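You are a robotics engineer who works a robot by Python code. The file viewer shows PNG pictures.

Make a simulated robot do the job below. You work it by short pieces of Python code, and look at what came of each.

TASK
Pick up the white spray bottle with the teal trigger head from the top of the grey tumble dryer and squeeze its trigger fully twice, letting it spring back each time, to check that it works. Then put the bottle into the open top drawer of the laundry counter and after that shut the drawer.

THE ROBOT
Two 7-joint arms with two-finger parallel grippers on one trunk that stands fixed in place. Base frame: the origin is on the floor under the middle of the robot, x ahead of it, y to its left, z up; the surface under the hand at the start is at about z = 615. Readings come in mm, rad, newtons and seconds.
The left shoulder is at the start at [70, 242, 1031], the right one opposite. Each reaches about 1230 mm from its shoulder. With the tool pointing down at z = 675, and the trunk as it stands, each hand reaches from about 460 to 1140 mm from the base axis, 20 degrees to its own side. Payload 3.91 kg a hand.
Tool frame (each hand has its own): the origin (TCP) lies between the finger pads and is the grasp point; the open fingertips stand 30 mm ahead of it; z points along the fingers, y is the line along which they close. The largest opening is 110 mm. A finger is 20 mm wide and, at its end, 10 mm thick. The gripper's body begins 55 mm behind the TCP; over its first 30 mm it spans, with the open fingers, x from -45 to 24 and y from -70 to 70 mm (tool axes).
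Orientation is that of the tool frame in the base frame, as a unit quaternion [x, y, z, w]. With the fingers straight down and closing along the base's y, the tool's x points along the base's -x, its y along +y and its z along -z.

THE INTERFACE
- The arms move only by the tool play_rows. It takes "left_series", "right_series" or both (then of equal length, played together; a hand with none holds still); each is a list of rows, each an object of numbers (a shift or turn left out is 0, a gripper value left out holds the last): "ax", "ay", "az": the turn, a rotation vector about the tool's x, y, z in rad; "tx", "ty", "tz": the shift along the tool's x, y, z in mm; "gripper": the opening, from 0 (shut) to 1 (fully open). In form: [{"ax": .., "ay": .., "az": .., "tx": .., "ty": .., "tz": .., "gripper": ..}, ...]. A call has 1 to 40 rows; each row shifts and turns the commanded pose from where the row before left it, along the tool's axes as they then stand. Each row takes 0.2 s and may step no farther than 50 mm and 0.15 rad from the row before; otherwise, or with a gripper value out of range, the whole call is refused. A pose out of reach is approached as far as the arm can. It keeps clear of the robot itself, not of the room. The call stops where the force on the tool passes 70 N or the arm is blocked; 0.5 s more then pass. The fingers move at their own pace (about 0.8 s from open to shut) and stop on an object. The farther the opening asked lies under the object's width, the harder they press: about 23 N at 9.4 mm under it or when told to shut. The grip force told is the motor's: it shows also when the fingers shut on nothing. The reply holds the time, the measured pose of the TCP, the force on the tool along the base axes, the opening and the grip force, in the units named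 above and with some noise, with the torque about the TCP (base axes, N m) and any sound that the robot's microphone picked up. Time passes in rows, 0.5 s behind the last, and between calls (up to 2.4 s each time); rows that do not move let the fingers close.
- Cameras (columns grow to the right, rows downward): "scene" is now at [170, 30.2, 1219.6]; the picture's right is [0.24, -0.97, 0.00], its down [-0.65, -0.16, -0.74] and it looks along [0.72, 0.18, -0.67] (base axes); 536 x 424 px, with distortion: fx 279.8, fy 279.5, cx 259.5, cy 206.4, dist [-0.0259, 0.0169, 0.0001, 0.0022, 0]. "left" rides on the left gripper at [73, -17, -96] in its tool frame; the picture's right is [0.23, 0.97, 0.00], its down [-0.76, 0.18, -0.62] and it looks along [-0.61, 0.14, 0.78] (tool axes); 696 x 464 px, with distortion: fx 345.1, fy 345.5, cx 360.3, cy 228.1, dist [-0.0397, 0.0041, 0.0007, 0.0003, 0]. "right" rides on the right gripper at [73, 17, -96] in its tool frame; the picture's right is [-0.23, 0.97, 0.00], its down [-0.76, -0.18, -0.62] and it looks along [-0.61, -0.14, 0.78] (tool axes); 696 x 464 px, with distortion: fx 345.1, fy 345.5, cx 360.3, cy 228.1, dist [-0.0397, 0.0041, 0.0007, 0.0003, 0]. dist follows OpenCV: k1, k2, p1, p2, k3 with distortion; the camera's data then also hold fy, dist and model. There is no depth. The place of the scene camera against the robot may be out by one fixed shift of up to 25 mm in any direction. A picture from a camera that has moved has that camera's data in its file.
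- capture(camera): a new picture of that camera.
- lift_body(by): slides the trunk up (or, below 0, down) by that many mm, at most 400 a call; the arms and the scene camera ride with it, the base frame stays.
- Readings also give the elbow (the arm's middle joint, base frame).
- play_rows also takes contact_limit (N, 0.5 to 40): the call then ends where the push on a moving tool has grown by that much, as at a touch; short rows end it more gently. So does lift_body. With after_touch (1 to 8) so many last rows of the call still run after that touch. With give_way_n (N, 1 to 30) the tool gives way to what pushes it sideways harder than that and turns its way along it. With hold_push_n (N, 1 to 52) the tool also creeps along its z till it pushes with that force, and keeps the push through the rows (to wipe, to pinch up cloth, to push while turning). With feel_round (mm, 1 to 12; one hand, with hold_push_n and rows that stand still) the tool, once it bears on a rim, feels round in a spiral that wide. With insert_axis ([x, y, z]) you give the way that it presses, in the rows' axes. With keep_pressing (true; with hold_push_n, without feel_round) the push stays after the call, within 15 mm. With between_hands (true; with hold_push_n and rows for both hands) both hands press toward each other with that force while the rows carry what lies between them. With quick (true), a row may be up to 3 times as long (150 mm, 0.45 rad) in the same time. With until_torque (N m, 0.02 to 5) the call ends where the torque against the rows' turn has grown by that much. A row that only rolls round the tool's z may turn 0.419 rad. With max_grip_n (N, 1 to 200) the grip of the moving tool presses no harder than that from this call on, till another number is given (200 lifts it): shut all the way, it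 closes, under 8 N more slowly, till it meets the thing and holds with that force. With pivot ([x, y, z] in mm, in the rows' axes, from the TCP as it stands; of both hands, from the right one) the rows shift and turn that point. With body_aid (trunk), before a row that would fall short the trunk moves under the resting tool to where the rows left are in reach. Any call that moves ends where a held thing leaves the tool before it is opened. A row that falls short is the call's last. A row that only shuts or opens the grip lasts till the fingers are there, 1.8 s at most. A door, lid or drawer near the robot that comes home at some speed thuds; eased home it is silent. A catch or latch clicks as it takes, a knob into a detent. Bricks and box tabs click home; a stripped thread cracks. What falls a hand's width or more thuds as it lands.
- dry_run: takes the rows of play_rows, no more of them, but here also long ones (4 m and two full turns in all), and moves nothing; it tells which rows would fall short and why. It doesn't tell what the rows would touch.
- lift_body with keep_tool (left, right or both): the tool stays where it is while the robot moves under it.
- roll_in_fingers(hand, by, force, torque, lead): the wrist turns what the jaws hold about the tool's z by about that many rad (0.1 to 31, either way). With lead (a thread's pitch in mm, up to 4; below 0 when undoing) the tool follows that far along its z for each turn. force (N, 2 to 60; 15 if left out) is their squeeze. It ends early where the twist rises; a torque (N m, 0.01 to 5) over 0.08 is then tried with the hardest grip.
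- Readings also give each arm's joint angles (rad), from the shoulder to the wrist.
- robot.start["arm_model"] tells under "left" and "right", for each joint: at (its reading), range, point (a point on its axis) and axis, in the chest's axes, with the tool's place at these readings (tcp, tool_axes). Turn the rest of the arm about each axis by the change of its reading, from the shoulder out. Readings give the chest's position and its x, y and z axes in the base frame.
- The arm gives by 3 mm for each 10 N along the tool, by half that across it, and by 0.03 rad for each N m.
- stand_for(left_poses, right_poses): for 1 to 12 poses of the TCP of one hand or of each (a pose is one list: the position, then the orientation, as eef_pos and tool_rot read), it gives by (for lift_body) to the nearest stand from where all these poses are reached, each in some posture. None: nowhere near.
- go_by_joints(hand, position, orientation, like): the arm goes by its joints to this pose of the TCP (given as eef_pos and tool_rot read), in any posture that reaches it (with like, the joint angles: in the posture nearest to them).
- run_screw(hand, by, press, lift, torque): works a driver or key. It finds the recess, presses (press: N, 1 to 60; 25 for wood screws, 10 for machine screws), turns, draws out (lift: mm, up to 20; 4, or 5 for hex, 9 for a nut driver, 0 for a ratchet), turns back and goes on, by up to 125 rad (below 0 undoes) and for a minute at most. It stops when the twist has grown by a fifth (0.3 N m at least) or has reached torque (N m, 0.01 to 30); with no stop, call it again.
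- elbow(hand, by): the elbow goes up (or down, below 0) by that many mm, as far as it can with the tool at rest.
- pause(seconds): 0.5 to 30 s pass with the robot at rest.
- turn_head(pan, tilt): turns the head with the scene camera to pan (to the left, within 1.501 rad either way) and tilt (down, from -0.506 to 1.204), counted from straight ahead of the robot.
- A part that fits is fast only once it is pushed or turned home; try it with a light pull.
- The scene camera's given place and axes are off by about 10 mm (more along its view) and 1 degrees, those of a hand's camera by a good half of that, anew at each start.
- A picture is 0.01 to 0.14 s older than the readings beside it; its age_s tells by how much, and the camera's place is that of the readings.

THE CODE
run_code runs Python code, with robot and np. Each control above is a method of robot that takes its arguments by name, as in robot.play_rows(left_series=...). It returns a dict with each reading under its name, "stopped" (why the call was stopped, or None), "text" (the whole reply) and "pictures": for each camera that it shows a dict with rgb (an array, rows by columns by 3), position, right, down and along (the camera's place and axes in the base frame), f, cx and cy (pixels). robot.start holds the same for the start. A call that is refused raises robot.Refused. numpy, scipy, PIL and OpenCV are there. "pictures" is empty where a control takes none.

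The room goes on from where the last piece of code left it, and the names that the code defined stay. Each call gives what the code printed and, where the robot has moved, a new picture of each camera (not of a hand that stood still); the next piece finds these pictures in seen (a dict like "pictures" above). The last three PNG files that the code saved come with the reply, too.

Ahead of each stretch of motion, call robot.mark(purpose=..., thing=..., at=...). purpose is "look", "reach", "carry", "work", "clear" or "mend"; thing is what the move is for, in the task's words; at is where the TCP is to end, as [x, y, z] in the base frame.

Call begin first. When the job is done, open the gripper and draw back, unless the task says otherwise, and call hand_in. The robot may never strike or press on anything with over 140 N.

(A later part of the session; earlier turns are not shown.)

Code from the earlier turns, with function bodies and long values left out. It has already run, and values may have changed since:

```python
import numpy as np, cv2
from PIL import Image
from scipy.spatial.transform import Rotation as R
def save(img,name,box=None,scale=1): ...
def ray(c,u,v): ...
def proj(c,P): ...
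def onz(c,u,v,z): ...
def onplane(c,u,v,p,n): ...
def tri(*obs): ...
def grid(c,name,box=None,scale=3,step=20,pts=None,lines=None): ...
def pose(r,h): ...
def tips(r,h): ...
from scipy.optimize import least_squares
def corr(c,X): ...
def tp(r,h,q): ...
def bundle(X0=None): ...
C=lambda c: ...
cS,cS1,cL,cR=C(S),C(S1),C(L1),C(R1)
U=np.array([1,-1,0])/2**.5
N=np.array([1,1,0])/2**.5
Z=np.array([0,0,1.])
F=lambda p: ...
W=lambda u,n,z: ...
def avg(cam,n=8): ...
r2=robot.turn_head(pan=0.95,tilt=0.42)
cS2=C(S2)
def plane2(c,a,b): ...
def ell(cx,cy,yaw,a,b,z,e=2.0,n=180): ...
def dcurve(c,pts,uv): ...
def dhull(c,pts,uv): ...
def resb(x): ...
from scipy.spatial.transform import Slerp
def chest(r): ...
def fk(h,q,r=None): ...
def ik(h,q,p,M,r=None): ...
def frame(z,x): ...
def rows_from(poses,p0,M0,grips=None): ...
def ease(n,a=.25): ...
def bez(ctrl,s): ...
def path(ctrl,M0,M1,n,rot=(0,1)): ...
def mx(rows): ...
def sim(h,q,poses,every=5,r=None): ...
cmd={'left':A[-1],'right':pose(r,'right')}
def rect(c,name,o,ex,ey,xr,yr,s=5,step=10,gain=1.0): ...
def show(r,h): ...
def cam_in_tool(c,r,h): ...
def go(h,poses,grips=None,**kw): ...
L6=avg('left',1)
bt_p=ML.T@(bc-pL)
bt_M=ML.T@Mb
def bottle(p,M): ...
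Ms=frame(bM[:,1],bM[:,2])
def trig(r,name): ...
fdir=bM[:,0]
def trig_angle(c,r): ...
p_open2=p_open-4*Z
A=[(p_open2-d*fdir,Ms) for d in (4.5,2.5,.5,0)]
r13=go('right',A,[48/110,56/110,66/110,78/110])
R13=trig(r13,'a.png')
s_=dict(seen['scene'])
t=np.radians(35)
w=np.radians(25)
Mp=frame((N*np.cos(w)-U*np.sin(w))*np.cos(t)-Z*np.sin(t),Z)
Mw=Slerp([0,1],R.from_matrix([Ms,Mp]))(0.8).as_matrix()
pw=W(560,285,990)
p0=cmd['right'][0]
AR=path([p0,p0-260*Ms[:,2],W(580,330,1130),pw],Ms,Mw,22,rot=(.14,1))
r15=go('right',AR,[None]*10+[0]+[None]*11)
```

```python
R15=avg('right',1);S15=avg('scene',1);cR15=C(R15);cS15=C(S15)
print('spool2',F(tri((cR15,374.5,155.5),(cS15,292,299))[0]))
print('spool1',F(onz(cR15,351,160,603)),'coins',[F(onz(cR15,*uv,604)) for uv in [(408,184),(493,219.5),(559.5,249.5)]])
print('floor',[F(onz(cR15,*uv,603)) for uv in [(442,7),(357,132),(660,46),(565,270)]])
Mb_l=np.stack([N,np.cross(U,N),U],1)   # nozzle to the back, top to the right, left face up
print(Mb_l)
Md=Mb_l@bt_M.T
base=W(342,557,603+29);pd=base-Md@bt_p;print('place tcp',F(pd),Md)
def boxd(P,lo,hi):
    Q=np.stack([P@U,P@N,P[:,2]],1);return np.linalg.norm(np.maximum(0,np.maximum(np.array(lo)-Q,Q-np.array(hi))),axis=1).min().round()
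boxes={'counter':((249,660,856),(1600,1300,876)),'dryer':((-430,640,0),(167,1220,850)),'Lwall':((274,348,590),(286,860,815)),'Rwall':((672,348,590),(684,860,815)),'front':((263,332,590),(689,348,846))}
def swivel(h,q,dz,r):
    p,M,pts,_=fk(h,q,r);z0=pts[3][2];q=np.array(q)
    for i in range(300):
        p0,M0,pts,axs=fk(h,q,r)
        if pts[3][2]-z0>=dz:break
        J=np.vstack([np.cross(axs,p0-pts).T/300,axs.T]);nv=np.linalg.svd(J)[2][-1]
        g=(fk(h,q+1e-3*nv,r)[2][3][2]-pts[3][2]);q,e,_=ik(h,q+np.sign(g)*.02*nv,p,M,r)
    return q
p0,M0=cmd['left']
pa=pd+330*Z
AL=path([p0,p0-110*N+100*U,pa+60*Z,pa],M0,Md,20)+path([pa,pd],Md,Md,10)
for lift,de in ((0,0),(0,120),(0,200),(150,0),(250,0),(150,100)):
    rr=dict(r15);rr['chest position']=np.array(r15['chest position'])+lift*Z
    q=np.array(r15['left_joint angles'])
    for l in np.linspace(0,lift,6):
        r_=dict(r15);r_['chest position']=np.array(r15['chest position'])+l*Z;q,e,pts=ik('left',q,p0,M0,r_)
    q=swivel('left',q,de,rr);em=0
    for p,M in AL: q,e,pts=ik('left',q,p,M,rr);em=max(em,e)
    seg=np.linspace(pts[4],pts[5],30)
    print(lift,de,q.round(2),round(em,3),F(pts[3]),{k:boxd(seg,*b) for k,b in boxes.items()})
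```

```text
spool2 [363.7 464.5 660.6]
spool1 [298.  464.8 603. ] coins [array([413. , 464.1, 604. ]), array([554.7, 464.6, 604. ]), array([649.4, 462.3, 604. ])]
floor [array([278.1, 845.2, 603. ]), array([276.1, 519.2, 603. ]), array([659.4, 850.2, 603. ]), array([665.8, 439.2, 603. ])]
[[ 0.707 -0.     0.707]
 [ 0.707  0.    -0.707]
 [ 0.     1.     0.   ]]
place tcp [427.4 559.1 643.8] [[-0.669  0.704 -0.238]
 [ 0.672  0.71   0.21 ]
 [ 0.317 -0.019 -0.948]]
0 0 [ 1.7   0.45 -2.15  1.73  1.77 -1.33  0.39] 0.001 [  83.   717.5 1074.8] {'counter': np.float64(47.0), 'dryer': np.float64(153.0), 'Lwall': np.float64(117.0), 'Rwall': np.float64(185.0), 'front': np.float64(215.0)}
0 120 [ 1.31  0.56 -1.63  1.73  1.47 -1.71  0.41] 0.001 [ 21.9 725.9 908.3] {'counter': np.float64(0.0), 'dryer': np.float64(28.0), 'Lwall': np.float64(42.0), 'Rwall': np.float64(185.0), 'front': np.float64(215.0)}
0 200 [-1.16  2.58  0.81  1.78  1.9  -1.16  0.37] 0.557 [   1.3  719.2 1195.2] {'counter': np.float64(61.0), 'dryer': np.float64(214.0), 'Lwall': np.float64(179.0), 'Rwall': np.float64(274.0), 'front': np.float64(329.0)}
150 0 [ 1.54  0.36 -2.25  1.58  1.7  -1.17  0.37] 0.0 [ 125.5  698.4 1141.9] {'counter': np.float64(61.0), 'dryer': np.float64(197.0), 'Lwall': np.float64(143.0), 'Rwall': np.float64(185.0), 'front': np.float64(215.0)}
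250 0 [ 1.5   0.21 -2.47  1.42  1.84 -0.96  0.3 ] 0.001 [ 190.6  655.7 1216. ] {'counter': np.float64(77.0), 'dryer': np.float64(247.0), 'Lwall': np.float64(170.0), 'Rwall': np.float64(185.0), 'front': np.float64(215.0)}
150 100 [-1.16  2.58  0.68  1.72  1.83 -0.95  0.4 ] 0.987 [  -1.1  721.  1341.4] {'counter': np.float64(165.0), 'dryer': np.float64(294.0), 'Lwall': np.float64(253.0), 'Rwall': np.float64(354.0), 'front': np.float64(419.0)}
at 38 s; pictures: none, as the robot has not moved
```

```python
base=W(338,557,603+29);pd=base-Md@bt_p
pa=pd+250*Z
A1=path([p0,p0-110*N+100*U,pa+130*Z,pa],M0,Md,20);A2=path([pa,pd],Md,Md,10)
for lift,de in ((0,0),(0,60),(0,100),(0,130),(0,160),(150,0),(150,60)):
    rr=dict(r15);rr['chest position']=np.array(r15['chest position'])+lift*Z
    q=np.array(r15['left_joint angles']);em=0
    for p,M in A1: q,e,pts=ik('left',q,p,M,rr);em=max(em,e)
    e0=F(pts[3]);q=swivel('left',q,de,rr);qa=q.copy()
    for p,M in A2: q,e,pts=ik('left',q,p,M,rr);em=max(em,e)
    seg=np.linspace(pts[4],pts[5],30)
    print(lift,de,e0,qa.round(2),q.round(2),round(em,3),F(pts[3]),{k:float(boxd(seg,*b)) for k,b in boxes.items()})
# clearance of bottle, hand and camera along the carry
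bp=np.vstack([ell(0,0,0,52.6,29,z,2.7,24) for z in (0,50,105)]+[ell(10,0,0,52,13,z,4,12) for z in (222,267)])
hp=np.array([(x,y,z) for x in (-45,24) for y in (-75,75) for z in (-55,-100)]+[(103,y,z) for y in (-35,0) for z in (-90,-130)]+[(x,y,30) for x in (-10,10) for y in (-66,66)],float)
allp=np.vstack([bt_p+bp@bt_M.T,hp])
print({k:min(boxd(p+allp@M.T,*b) for p,M in A1+A2) for k,b in boxes.items()})
# forearm radius from an earlier picture
_,_,pts,_=fk('left',r2['left_joint angles'],r2)
ax=pts[5]-pts[4];ax/=np.linalg.norm(ax)
for uv in [(270,42),(289,80),(235,65),(250,100),(190,88),(205,125)]:
    o,d=ray(cS2,*uv);nn=np.cross(ax,d);print(uv,round((o-pts[5])@nn/np.linalg.norm(nn)))
```

```text
0 0 [  23.5  709.4 1205.8] [ 1.97  0.53 -2.01  1.82  2.   -1.58  0.36] [ 1.7   0.46 -2.14  1.74  1.77 -1.33  0.39] 0.001 [  79.4  719.  1074.5] {'counter': 47.0, 'dryer': 151.0, 'Lwall': 115.0, 'Rwall': 189.0, 'front': 215.0}
0 60 [  23.5  709.4 1205.8] [ 2.11  0.46 -2.19  1.82  2.11 -1.44  0.29] [ 1.82  0.37 -2.32  1.74  1.89 -1.19  0.35] 0.001 [ 111.9  696.  1131.7] {'counter': 62.0, 'dryer': 190.0, 'Lwall': 138.0, 'Rwall': 189.0, 'front': 215.0}
0 100 [  23.5  709.4 1205.8] [ 2.2   0.4  -2.31  1.82  2.2  -1.35  0.23] [ 1.89  0.3  -2.44  1.74  2.   -1.08  0.31] 0.001 [ 138.7  671.8 1170. ] {'counter': 71.0, 'dryer': 216.0, 'Lwall': 152.0, 'Rwall': 189.0, 'front': 215.0}
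0 130 [  23.5  709.4 1205.8] [ 2.25  0.34 -2.4   1.82  2.27 -1.29  0.18] [ 1.94  0.24 -2.52  1.74  2.09 -1.01  0.26] 0.001 [ 159.3  650.6 1195.1] {'counter': 78.0, 'dryer': 233.0, 'Lwall': 160.0, 'Rwall': 189.0, 'front': 215.0}
0 160 [  23.5  709.4 1205.8] [ 2.32  0.27 -2.5   1.82  2.37 -1.21  0.11] [ 1.97  0.2  -2.58  1.74  2.15 -0.96  0.23] 0.001 [ 173.1  635.2 1209.8] {'counter': 81.0, 'dryer': 243.0, 'Lwall': 165.0, 'Rwall': 189.0, 'front': 215.0}
150 0 [  60.9  714.9 1294.8] [ 1.84  0.48 -2.13  1.8   1.88 -1.39  0.38] [ 1.54  0.37 -2.25  1.59  1.69 -1.17  0.37] 0.001 [ 122.   700.1 1141.7] {'counter': 61.0, 'dryer': 194.0, 'Lwall': 140.0, 'Rwall': 189.0, 'front': 215.0}
150 60 [  60.9  714.9 1294.8] [ 1.97  0.39 -2.32  1.8   2.01 -1.24  0.32] [ 1.64  0.27 -2.42  1.59  1.84 -1.03  0.34] 0.001 [ 163.7  678.1 1191.3] {'counter': 71.0, 'dryer': 229.0, 'Lwall': 159.0, 'Rwall': 189.0, 'front': 215.0}
{'counter': np.float64(24.0), 'dryer': np.float64(105.0), 'Lwall': np.float64(52.0), 'Rwall': np.float64(67.0), 'front': np.float64(137.0)}
(270, 42) 31
(289, 80) -46
(235, 65) 24
(250, 100) -46
(190, 88) 26
(205, 125) -49
at 38 s; pictures: none, as the robot has not moved
```

```python
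pa=pd+260*Z-22*N
A1=path([p0,p0-125*N+100*U,pa+130*Z,pa],M0,Md,18);print(mx(rows_from(A1,p0,M0)))
robot.mark(purpose='carry',thing='white spray bottle',at=pd.round().tolist())
r16=go('left',A1);print(r16['left_joint angles'])
L16=avg('left',1)
Image.fromarray(((L6['rgb'].astype(int)+L16['rgb'])//2).astype(np.uint8)).save('a.png')
```

```text
(np.float64(33.9), np.float64(0.117))
left pos [679.4  80.9 905.4] err [0.2 0.5 1.6] roterr [ 0.001 -0.    -0.002] F [-0.2, -0.1, -8.1] T [-0.07, -0.05, 0.03] gap 102.7 grip 22.9 elbow [  21.4  709.  1213.8] stopped None
[1.99, 0.531, -1.972, 1.871, 2.016, -1.581, 0.426]
at 43 s; pictures: scene, left, a.png
```

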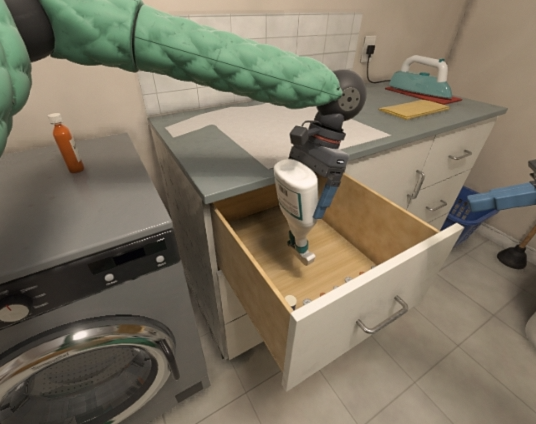

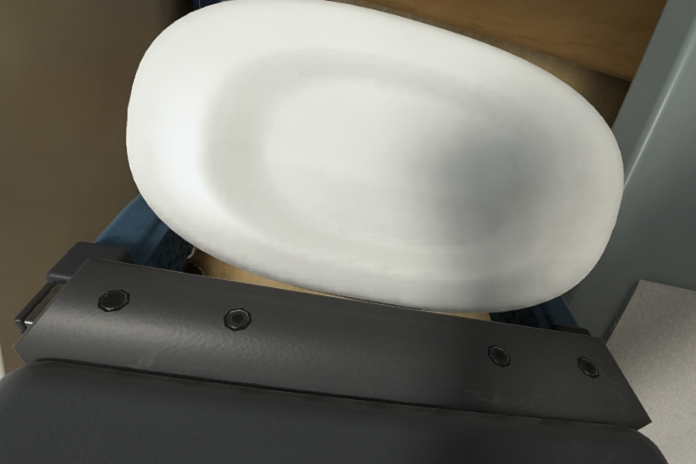

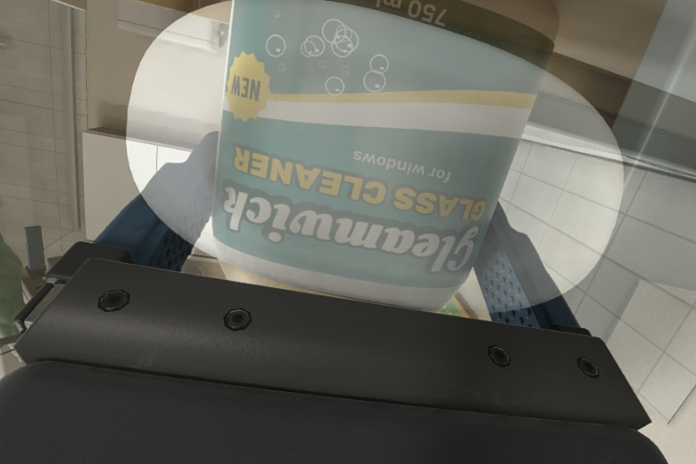

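```python
R16=avg('right',1);S16=avg('scene',1);L16=avg('left',1)
pL,ML=pose(r16,'left')
bo,bM=bottle(pL,ML);piv=bo+84.5*bM[:,2];print(F(piv),ML.T@(piv-pL))
prof=np.array([(-41,226),(-37,222.5),(-20,232),(10,233),(43,243),(43,264),(-15,263),(-28,259),(-34,250),(-41,226)])
def model(o,M):
    Ls=[ell(0,0,0,52.6,28.7,z,2.7,60) for z in (6,100)]+[ell(0,0,0,16.5,16.5,z,2,30) for z in (206,223)]
    Ls+=[np.c_[prof[:,0],np.full(len(prof),s*12),prof[:,1]] for s in (-1,1)]
    return [o+l@M.T for l in Ls]
def pivoted(th,d=(0,0,0),h=84.5):
    M=bM@R.from_rotvec([np.radians(th),0,0]).as_matrix();return piv+np.array(d)-h*M[:,2],M
o,M=pivoted(58);print(M[:,2])
grid(C(S16),'a.png',(240,120,380,290),6,10,lines=model(o,M))
grid(C(R16),'b.png',None,2,0,lines=model(o,M))
grid(C(L16),'c.png',None,1.6,0,lines=model(o,M)[:1])
```

```text
[422.3 535.5 893.6] [-2.883 -1.853 11.496]
[ 0.376 -0.374 -0.848]
at 43 s; pictures: a.png, b.png, c.png
```

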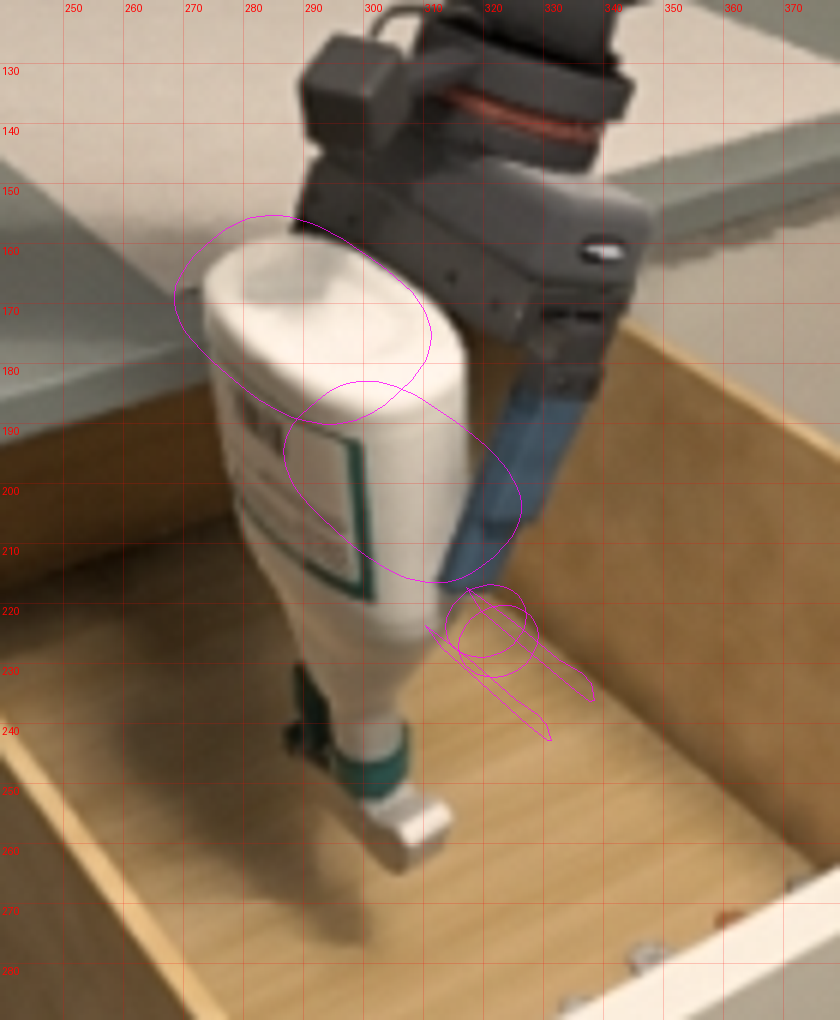

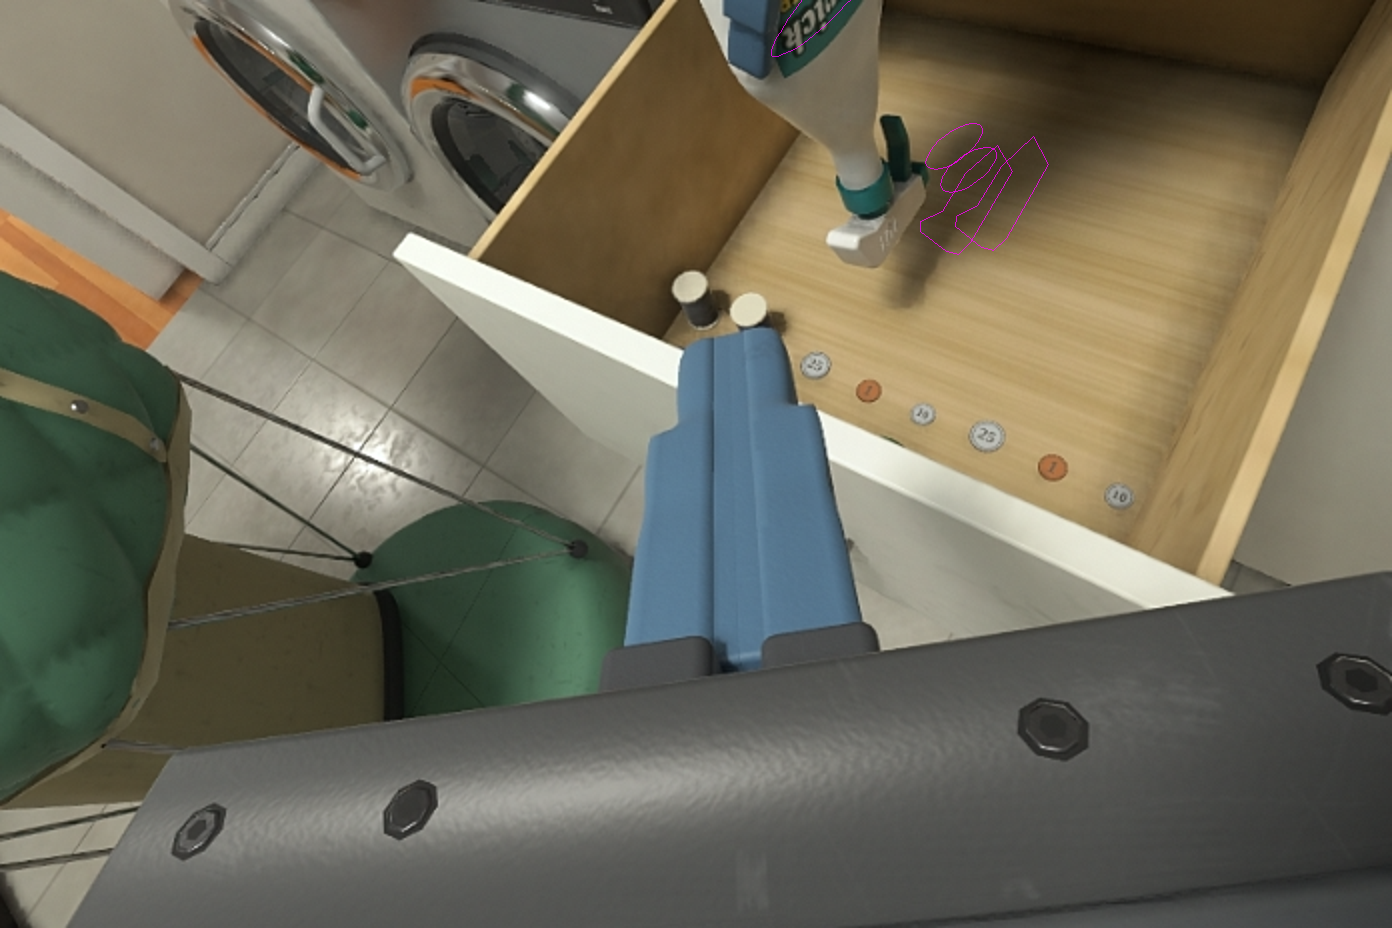

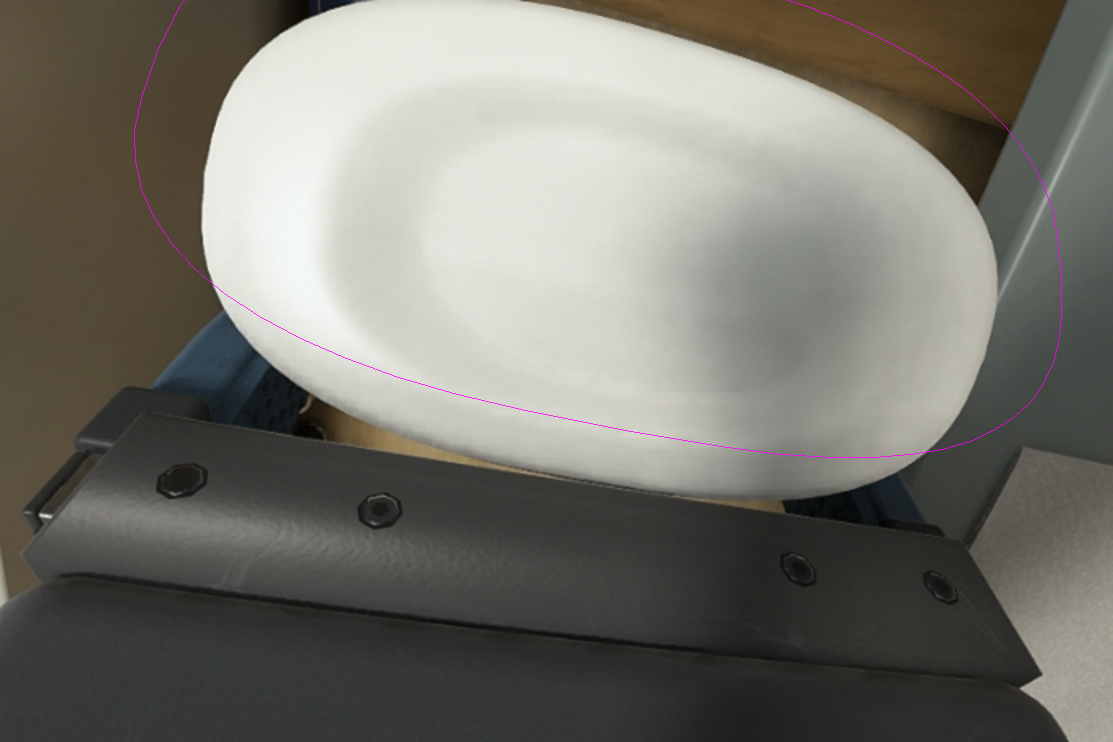

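```python
cS16,cR16,cL16=C(S16),C(R16),C(L16)
bodyP=np.vstack([ell(0,0,0,52.6,28.7,z,2.7,120) for z in (7,100)]+[ell(0,0,0,50.8,26.9,2,2.7,120),ell(0,0,0,47,23,0,2.7,120)])
silL=[(126.5,140),(134,78),(165,28),(250,-1),(420,19),(540,67),(600,118),(623.5,185),(610,250),(560,299),(500,312),(330,295),(220,261),(150,210)]
silS=[(273.5,168),(277,195),(317,180),(317.5,195),(286,158.5)]
def bpose(x):
    M=bM@R.from_rotvec([np.radians(x[0]),0,0]).as_matrix()@R.from_rotvec([0,np.radians(x[4]),np.radians(x[5])]).as_matrix()
    return piv+W(*x[1:4])-84.5*M[:,2],M
def resp(x):
    o,M=bpose(x);P=o+bodyP@M.T
    out=[dhull(cL16,P,uv)/5 for uv in silL]+[dhull(cS16,P,uv)/1.5 for uv in silS]
    out+=list((proj(cS16,o+214.5*M[:,2])[0]-(301.3,245.5))/1.5)+list((proj(cR16,o+214.5*M[:,2])[0]-(432,94))/3)
    return out+[x[4]/2,x[5]/2]
def jac(f,x,h=.2):
    return np.stack([(np.array(f(x+h*e))-np.array(f(x-h*e)))/(2*h) for e in np.eye(len(x))],1)
s=least_squares(resp,np.array([78,0,0,-8,0,0.]),jac=lambda x:jac(resp,x));print(s.x,np.round(s.fun,1))
o16,M16=bpose(s.x)
print('base in tool',ML.T@(o16-pL),'axis in tool',ML.T@M16[:,2]);print('top',F(o16+264*M16[:,2]))
grid(cS16,'a.png',(240,120,380,290),6,0,lines=model(o16,M16)+tips(r16,'left'))
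grid(cR16,'b.png',(320,0,500,180),6,0,lines=model(o16,M16)+tips(r16,'left'))
```

```text
[ 79.389 -14.288  -0.769 -17.657  -2.122   0.505] [ 0.2  0.   0.1  0.2 -1.2 -0.5  0.6  0.6 -0.5 -0.3 -0.  -0.3 -0.1  0.   0.5  0.  -0.4 -0.2 -0.4  0.3 -0.2 -0.1 -0.9 -1.1  0.3]
base in tool [ 46.117  -0.61  -41.068] axis in tool [-0.486 -0.019  0.874]
top [441.1 528.2 699.7]
at 43 s; pictures: a.png, b.png
```

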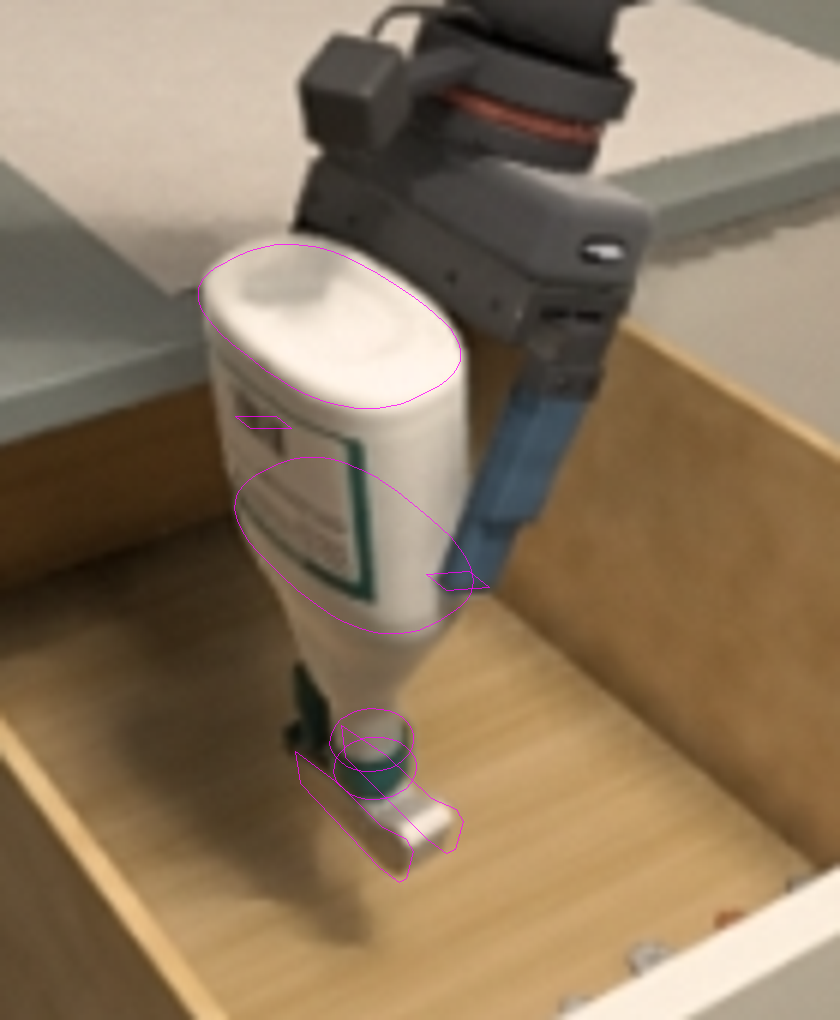

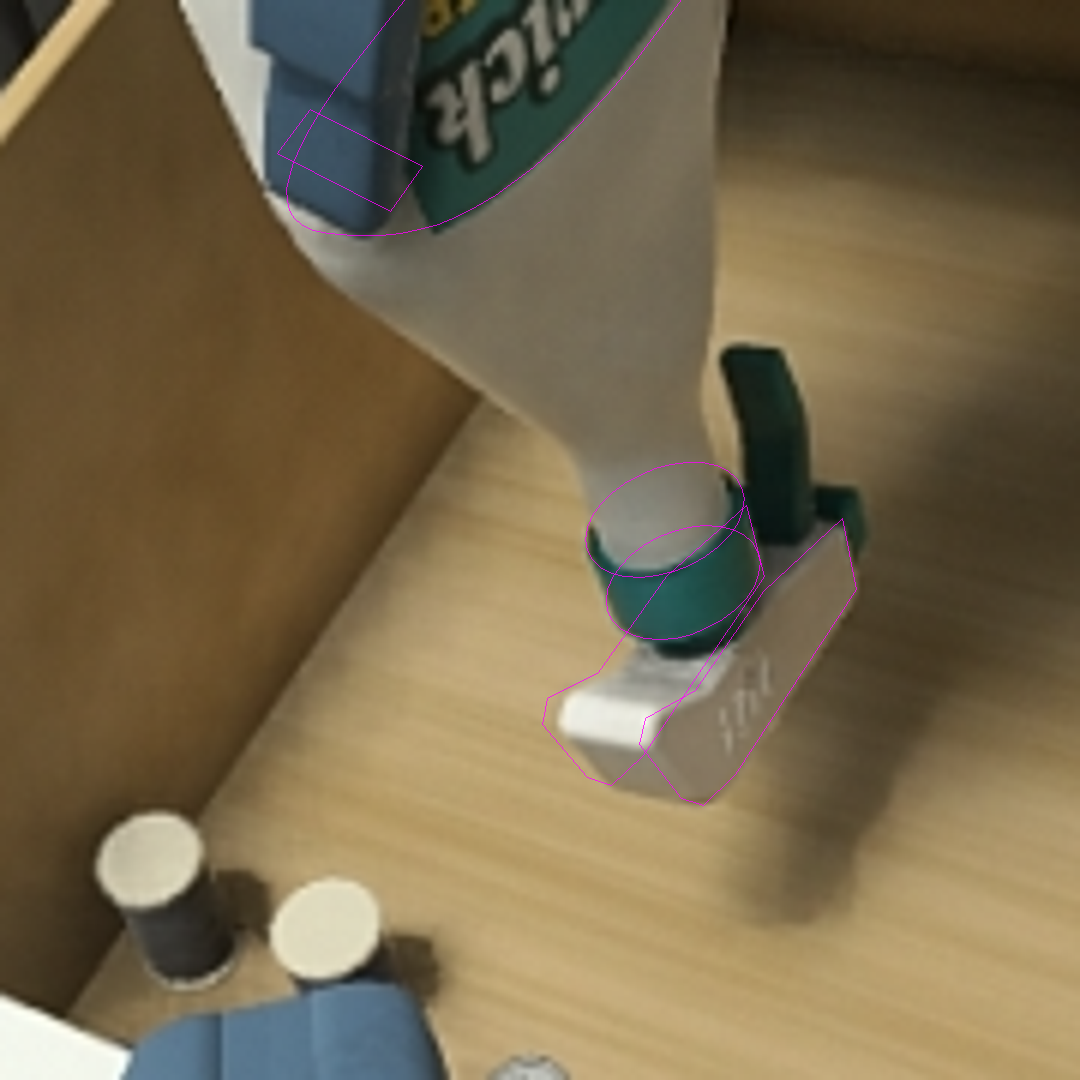

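```python
pv_t=np.array([9.,0,25.5])              # pivot in the tool frame
pv=pL+ML@pv_t
headP=np.vstack(model(o16,M16)[4:]);low=headP[np.argmin(headP[:,2])];print('pivot',F(pv),'lowest',F(low),'s',(pv-o16)@M16[:,2])
dlt=W(596-low@U,22,603+12-low[2]);print(F(dlt))
p0=cmd['left'][0];pb=p0+dlt
A1=path([p0,p0+W(dlt@U*.6,15,dlt[2]*.5),pb],Md,Md,14)
v=pv-low;Lr=np.hypot(v@U,v[2]);a0=np.arctan2(v[2],-v@U);print(Lr,np.degrees(a0))
pt=pb-12*Z;a1=np.arcsin(34/Lr)
arc=[(pt+W(-Lr*(np.cos(a)-np.cos(a0)),0,Lr*(np.sin(a)-np.sin(a0))),Md) for a in a0+(a1-a0)*ease(24)]
for de in (0,100,130):
    q=np.array(r16['left_joint angles'])
    for p,M in A1:q,e,pts=ik('left',q,p,M,r16)
    print('before',F(pts[3]),boxd(np.linspace(pts[4],pts[5],30),*boxes['counter']));q=swivel('left',q,de,r16);cl=[]
    for p,M in arc:
        q,e,pts=ik('left',q,p,M,r16);cl.append(boxd(np.linspace(pts[4],pts[5],30),*boxes['counter']))
    print(de,q.round(2),F(pts[3]),min(cl),F(p))
print({k:float(min(boxd(p+hp@M.T,*b) for p,M in A1+arc)) for k,b in boxes.items()})
```

```text
pivot [406.6 537.1 884.1] lowest [429.8 571.2 695.9] s 76.19171941865156
[166.2  22.  -80.9]
189.55288880010636 82.95775606271613
before [ 178.9  658.4 1143.4] 160.0
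0 [ 1.71  0.47 -2.13  1.76  1.77 -1.34  0.4 ] [  79.6  720.7 1082. ] 53.0 [426.3 559.1 656.7]
before [ 178.9  658.4 1143.4] 160.0
100 [ 1.96  0.24 -2.53  1.76  2.1  -1.01  0.26] [ 161.4  648.9 1207.6] 82.0 [426.3 559.1 656.7]
before [ 178.9  658.4 1143.4] 160.0
130 [ 1.99  0.2  -2.58  1.76  2.16 -0.96  0.23] [ 174.7  633.7 1222. ] 85.0 [426.3 559.1 656.7]
{'counter': 24.0, 'dryer': 206.0, 'Lwall': 71.0, 'Rwall': 40.0, 'front': 126.0}
at 43 s; pictures: none, as the robot has not moved
```

```python
robot.mark(purpose='mend',thing='white spray bottle',at=pb.round().tolist())
r17=go('left',A1);print(r17['left_joint angles'])
L17=avg('left',1)
Image.fromarray(((L17['rgb'].astype(int)+L16['rgb'])//2).astype(np.uint8)).save('a.png')
R17=avg('right',1);grid(R17,'b.png',(300,0,696,300),3,0)
```

```text
left pos [811.  -21.5 825.1] err [-1.2  0.1  2.3] roterr [-0.005  0.016 -0.009] F [-2.2, 0.9, 2.5] T [0.39, 0.18, 0.07] gap 102.7 grip 22.5 elbow [ 174.   659.5 1151.3] stopped None
[1.824, 0.253, -1.986, 1.424, 1.981, -1.583, 0.281]
at 46 s; pictures: scene, left, a.png, b.png
```

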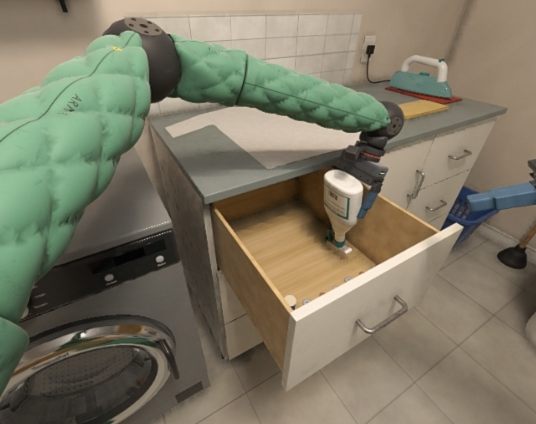

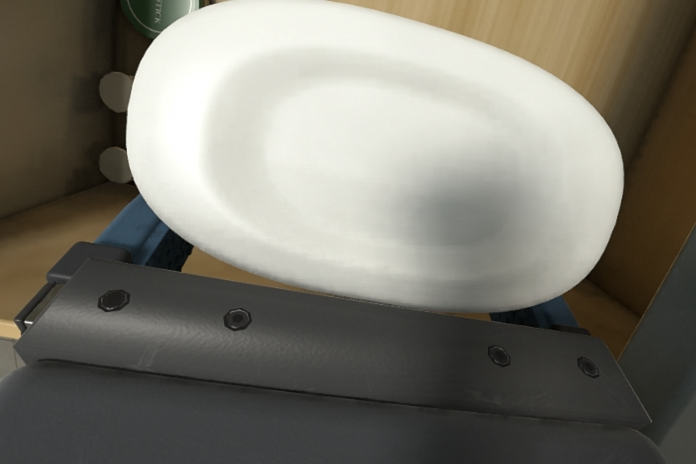

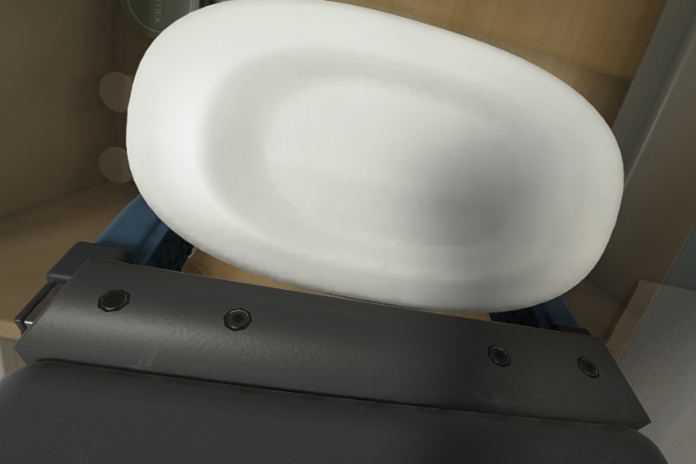

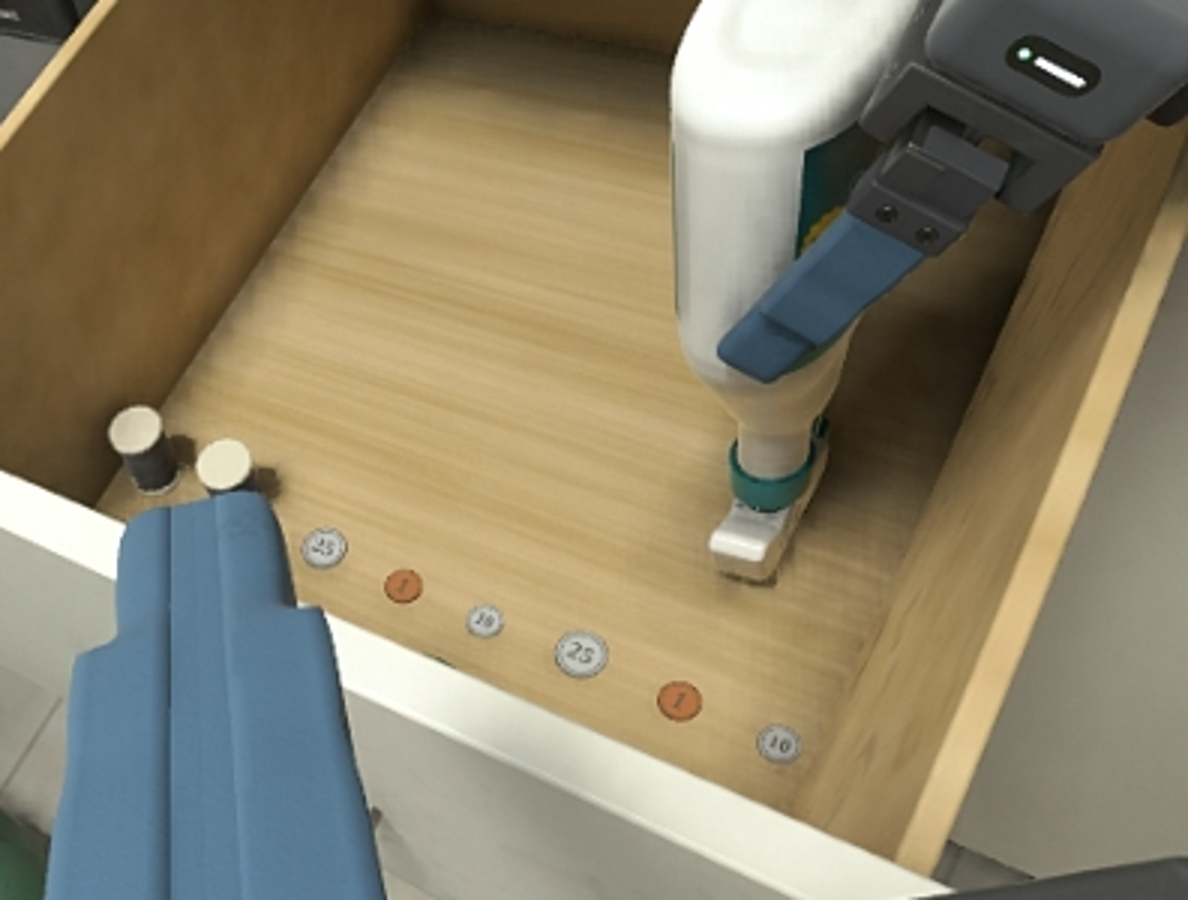

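```python
pt=cmd['left'][0]+2*Z
def arcp(a): return pt+W(-Lr*(np.cos(a)-np.cos(a0)),0,Lr*(np.sin(a)-np.sin(a0)))
am=np.radians(56)
A=[(arcp(a),Md) for a in a0+(am-a0)*ease(12)]
robot.mark(purpose='mend',thing='white spray bottle',at=arcp(a1).round().tolist())
r18=go('left',A)
R18=avg('right',1);grid(R18,'b.png',(300,0,696,300),3,0)
```

```text
left pos [752.7  37.  794. ] err [-1.   0.   0.1] roterr [-0.001  0.007 -0.003] F [-0.1, 0.3, -6.1] T [-0.04, -0.19, 0.01] gap 102.6 grip 22.4 elbow [ 106.   697.7 1147.9] stopped None
at 49 s; pictures: scene, left, b.png
```

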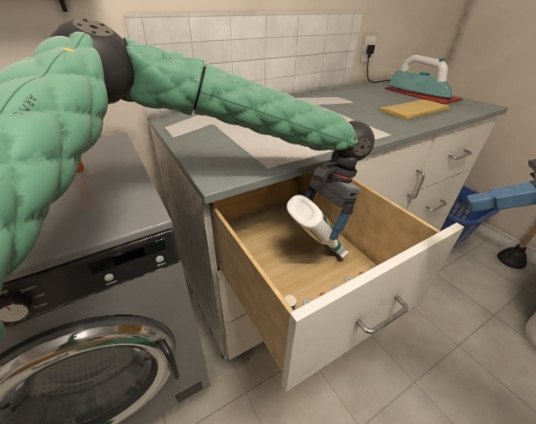

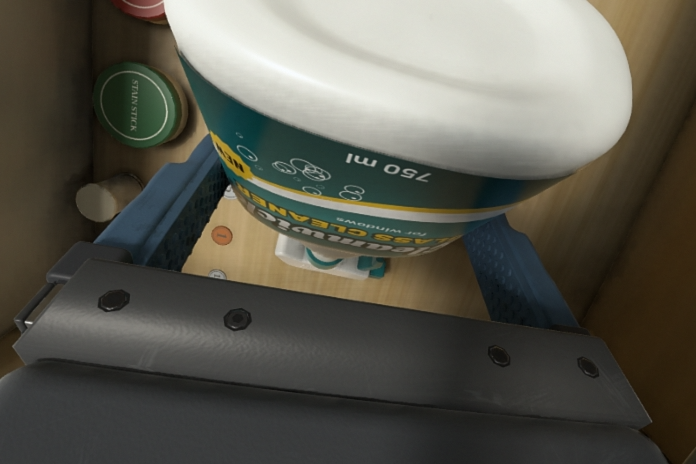

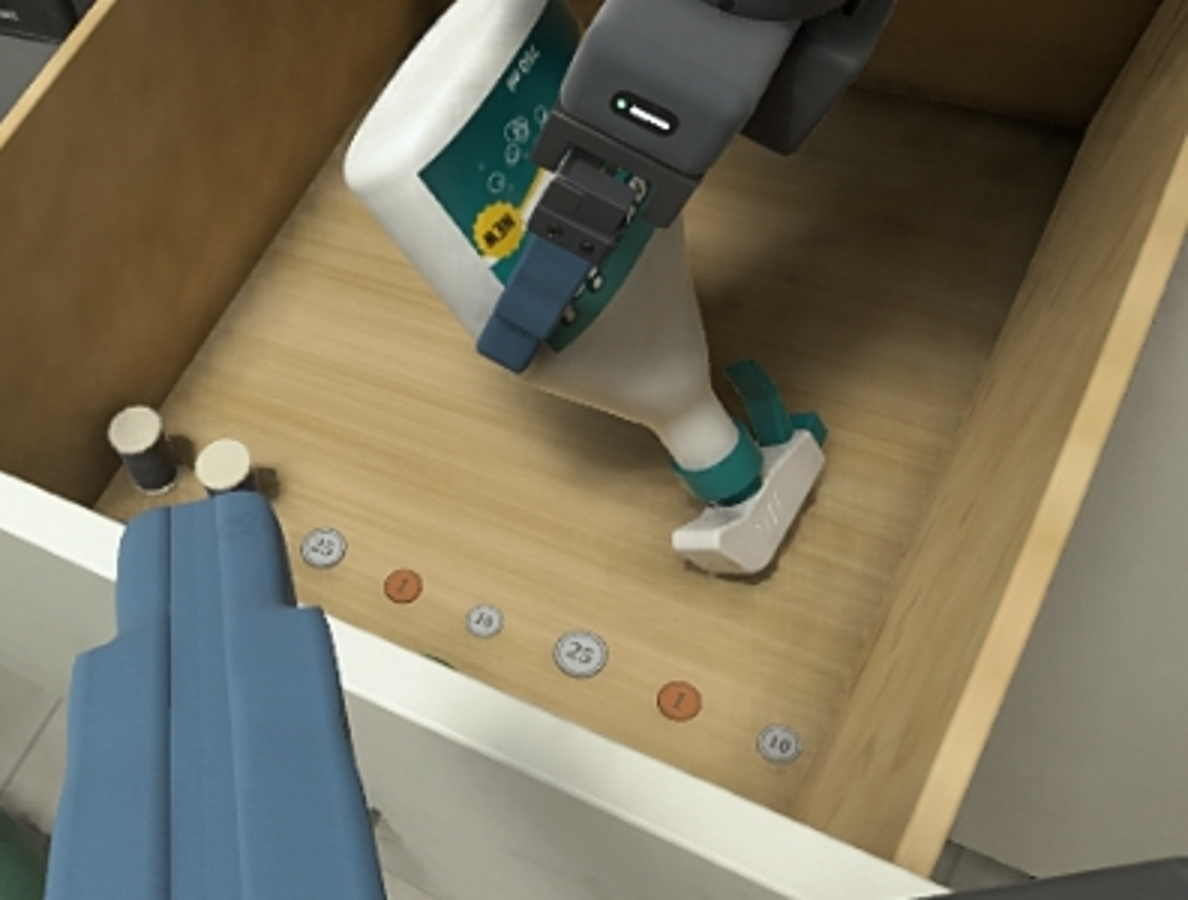

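```python
r19=robot.elbow(hand='left',by=85);show(r19,'left');print(r19['left_joint angles'])
ok=np.linalg.norm(pose(r19,'left')[0]-cmd['left'][0])<6 and r19['left_finger_gap']>101 and not r19['stopped']
if ok:
    a2=np.radians(22)
    A=[(arcp(a),Md) for a in am+(a2-am)*ease(12)]
    r20=go('left',A);print(r20['left_joint angles'])
    _,_,pts,_=fk('left',r20['left_joint angles'],r20);print(boxd(np.linspace(pts[4],pts[5],30),*boxes['counter']))
R20=avg('right',1);grid(R20,'b.png',(300,0,696,300),3,0)
```

```text
left pos [753.2  37.6 794.1] err [-0.5  0.6  0.2] roterr [ 0.     0.009 -0.004] F [0.3, 0.6, -6.8] T [-0.1, -0.07, -0.04] gap 102.6 grip 22.5 elbow [ 135.6  651.8 1237.7] stopped None
[2.012, 0.278, -2.285, 1.649, 2.136, -1.312, 0.253]
left pos [703.5  86.9 709.3] err [-0.9  0.6  1.6] roterr [ 0.001 -0.001 -0.003] F [-0.5, 0.5, -6.7] T [-0.11, -0.16, 0.02] gap 102.2 grip 22.2 elbow [  80.4  709.2 1147. ] stopped None
[1.845, 0.436, -2.194, 1.789, 1.883, -1.316, 0.387]
96.0
at 53 s; pictures: scene, left, b.png
```

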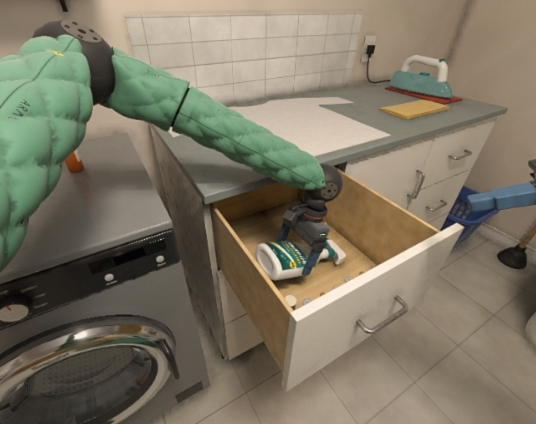

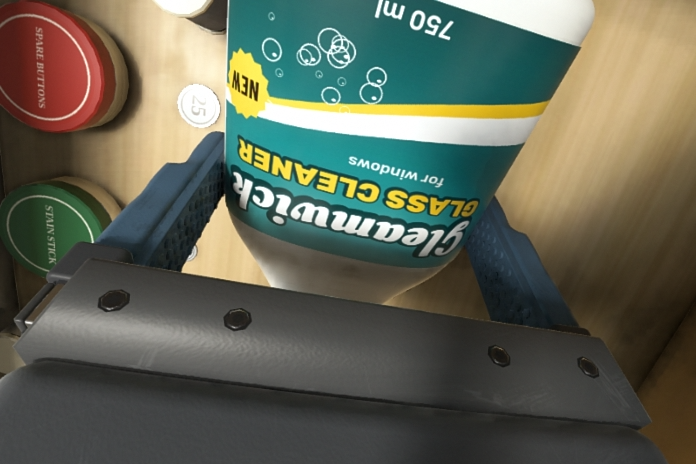

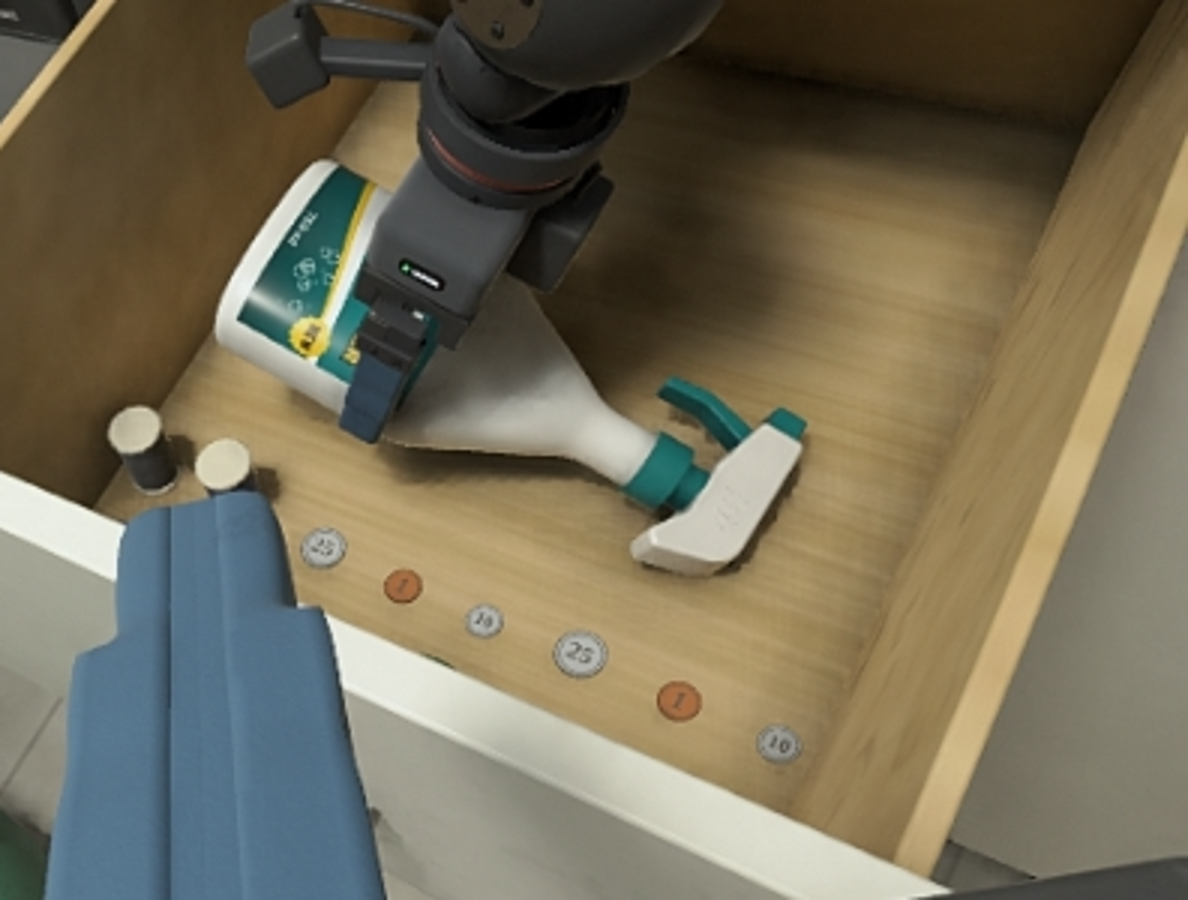

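```python
A=[(arcp(a),Md) for a in np.linspace(a2,np.radians(5.5),13)[1:]]
robot.mark(purpose='carry',thing='white spray bottle',at=arcp(np.radians(9)).round().tolist())
r21=go('left',A,contact_limit=5);print(r21['text'])
R21=avg('right',1);grid(R21,'b.png',(300,0,696,300),3,0)
```

```text
left pos [695.8  95.9 666.9] err [0. 0. 0.] roterr [0. 0. 0.] F [-0.2, -0.3, -5.5] T [-0.08, 0.04, 0.01] gap 102.2 grip 21.8 elbow [  76.3  720.5 1105.9] stopped stopped in row 12 (left hand): the force on the tool changed by as much as was asked; the commanded pose now lies on the row's line, as far along as the tool got
time_s: 55.9
left_eef_pos: [695.8, 95.9, 666.9]
left_tool_rot: [0.377, 0.912, 0.053, -0.154]
left_ft_force: [-0.2, -0.3, -5.5]
left_wrist_torque: [-0.08, 0.04, 0.01]
left_finger_gap: 102.2
left_grasp_force: 21.8
left_joint angles: [1.763, 0.461, -2.166, 1.784, 1.806, -1.325, 0.405]
left_elbow: [563.4, 455.5, 1105.9]
right_eef_pos: [598.4, -197.6, 990.1]
right_tool_rot: [0.646, 0.563, 0.365, -0.363]
right_ft_force: [-0.3, -0.4, -0.3]
right_wrist_torque: [-0.02, 0.0, -0.01]
right_finger_gap: 0.0
right_grasp_force: 18.3
right_joint angles: [1.799, 1.276, -1.703, 2.236, -0.723, 0.733, -0.817]
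right_elbow: [258.5, -750.5, 1069.7]
left joints allow a turn about the tool's z of: [3.316, -2.793]
trunk travel left (down, up): [-475.0, 465.0]
chest position: [10.4, -2.9, 1029.4]
chest axes: [[1.0, 0.0001, -0.0094], [0.0, 1.0, 0.0024], [0.0094, -0.0024, 1.0]]
head pan, tilt: [0.25, 0.62]
stopped in row 12 (left hand): the force on the tool changed by as much as was asked; the commanded pose now lies on the row's line, as far along as the tool got
at 56 s; pictures: scene, left, b.png
```

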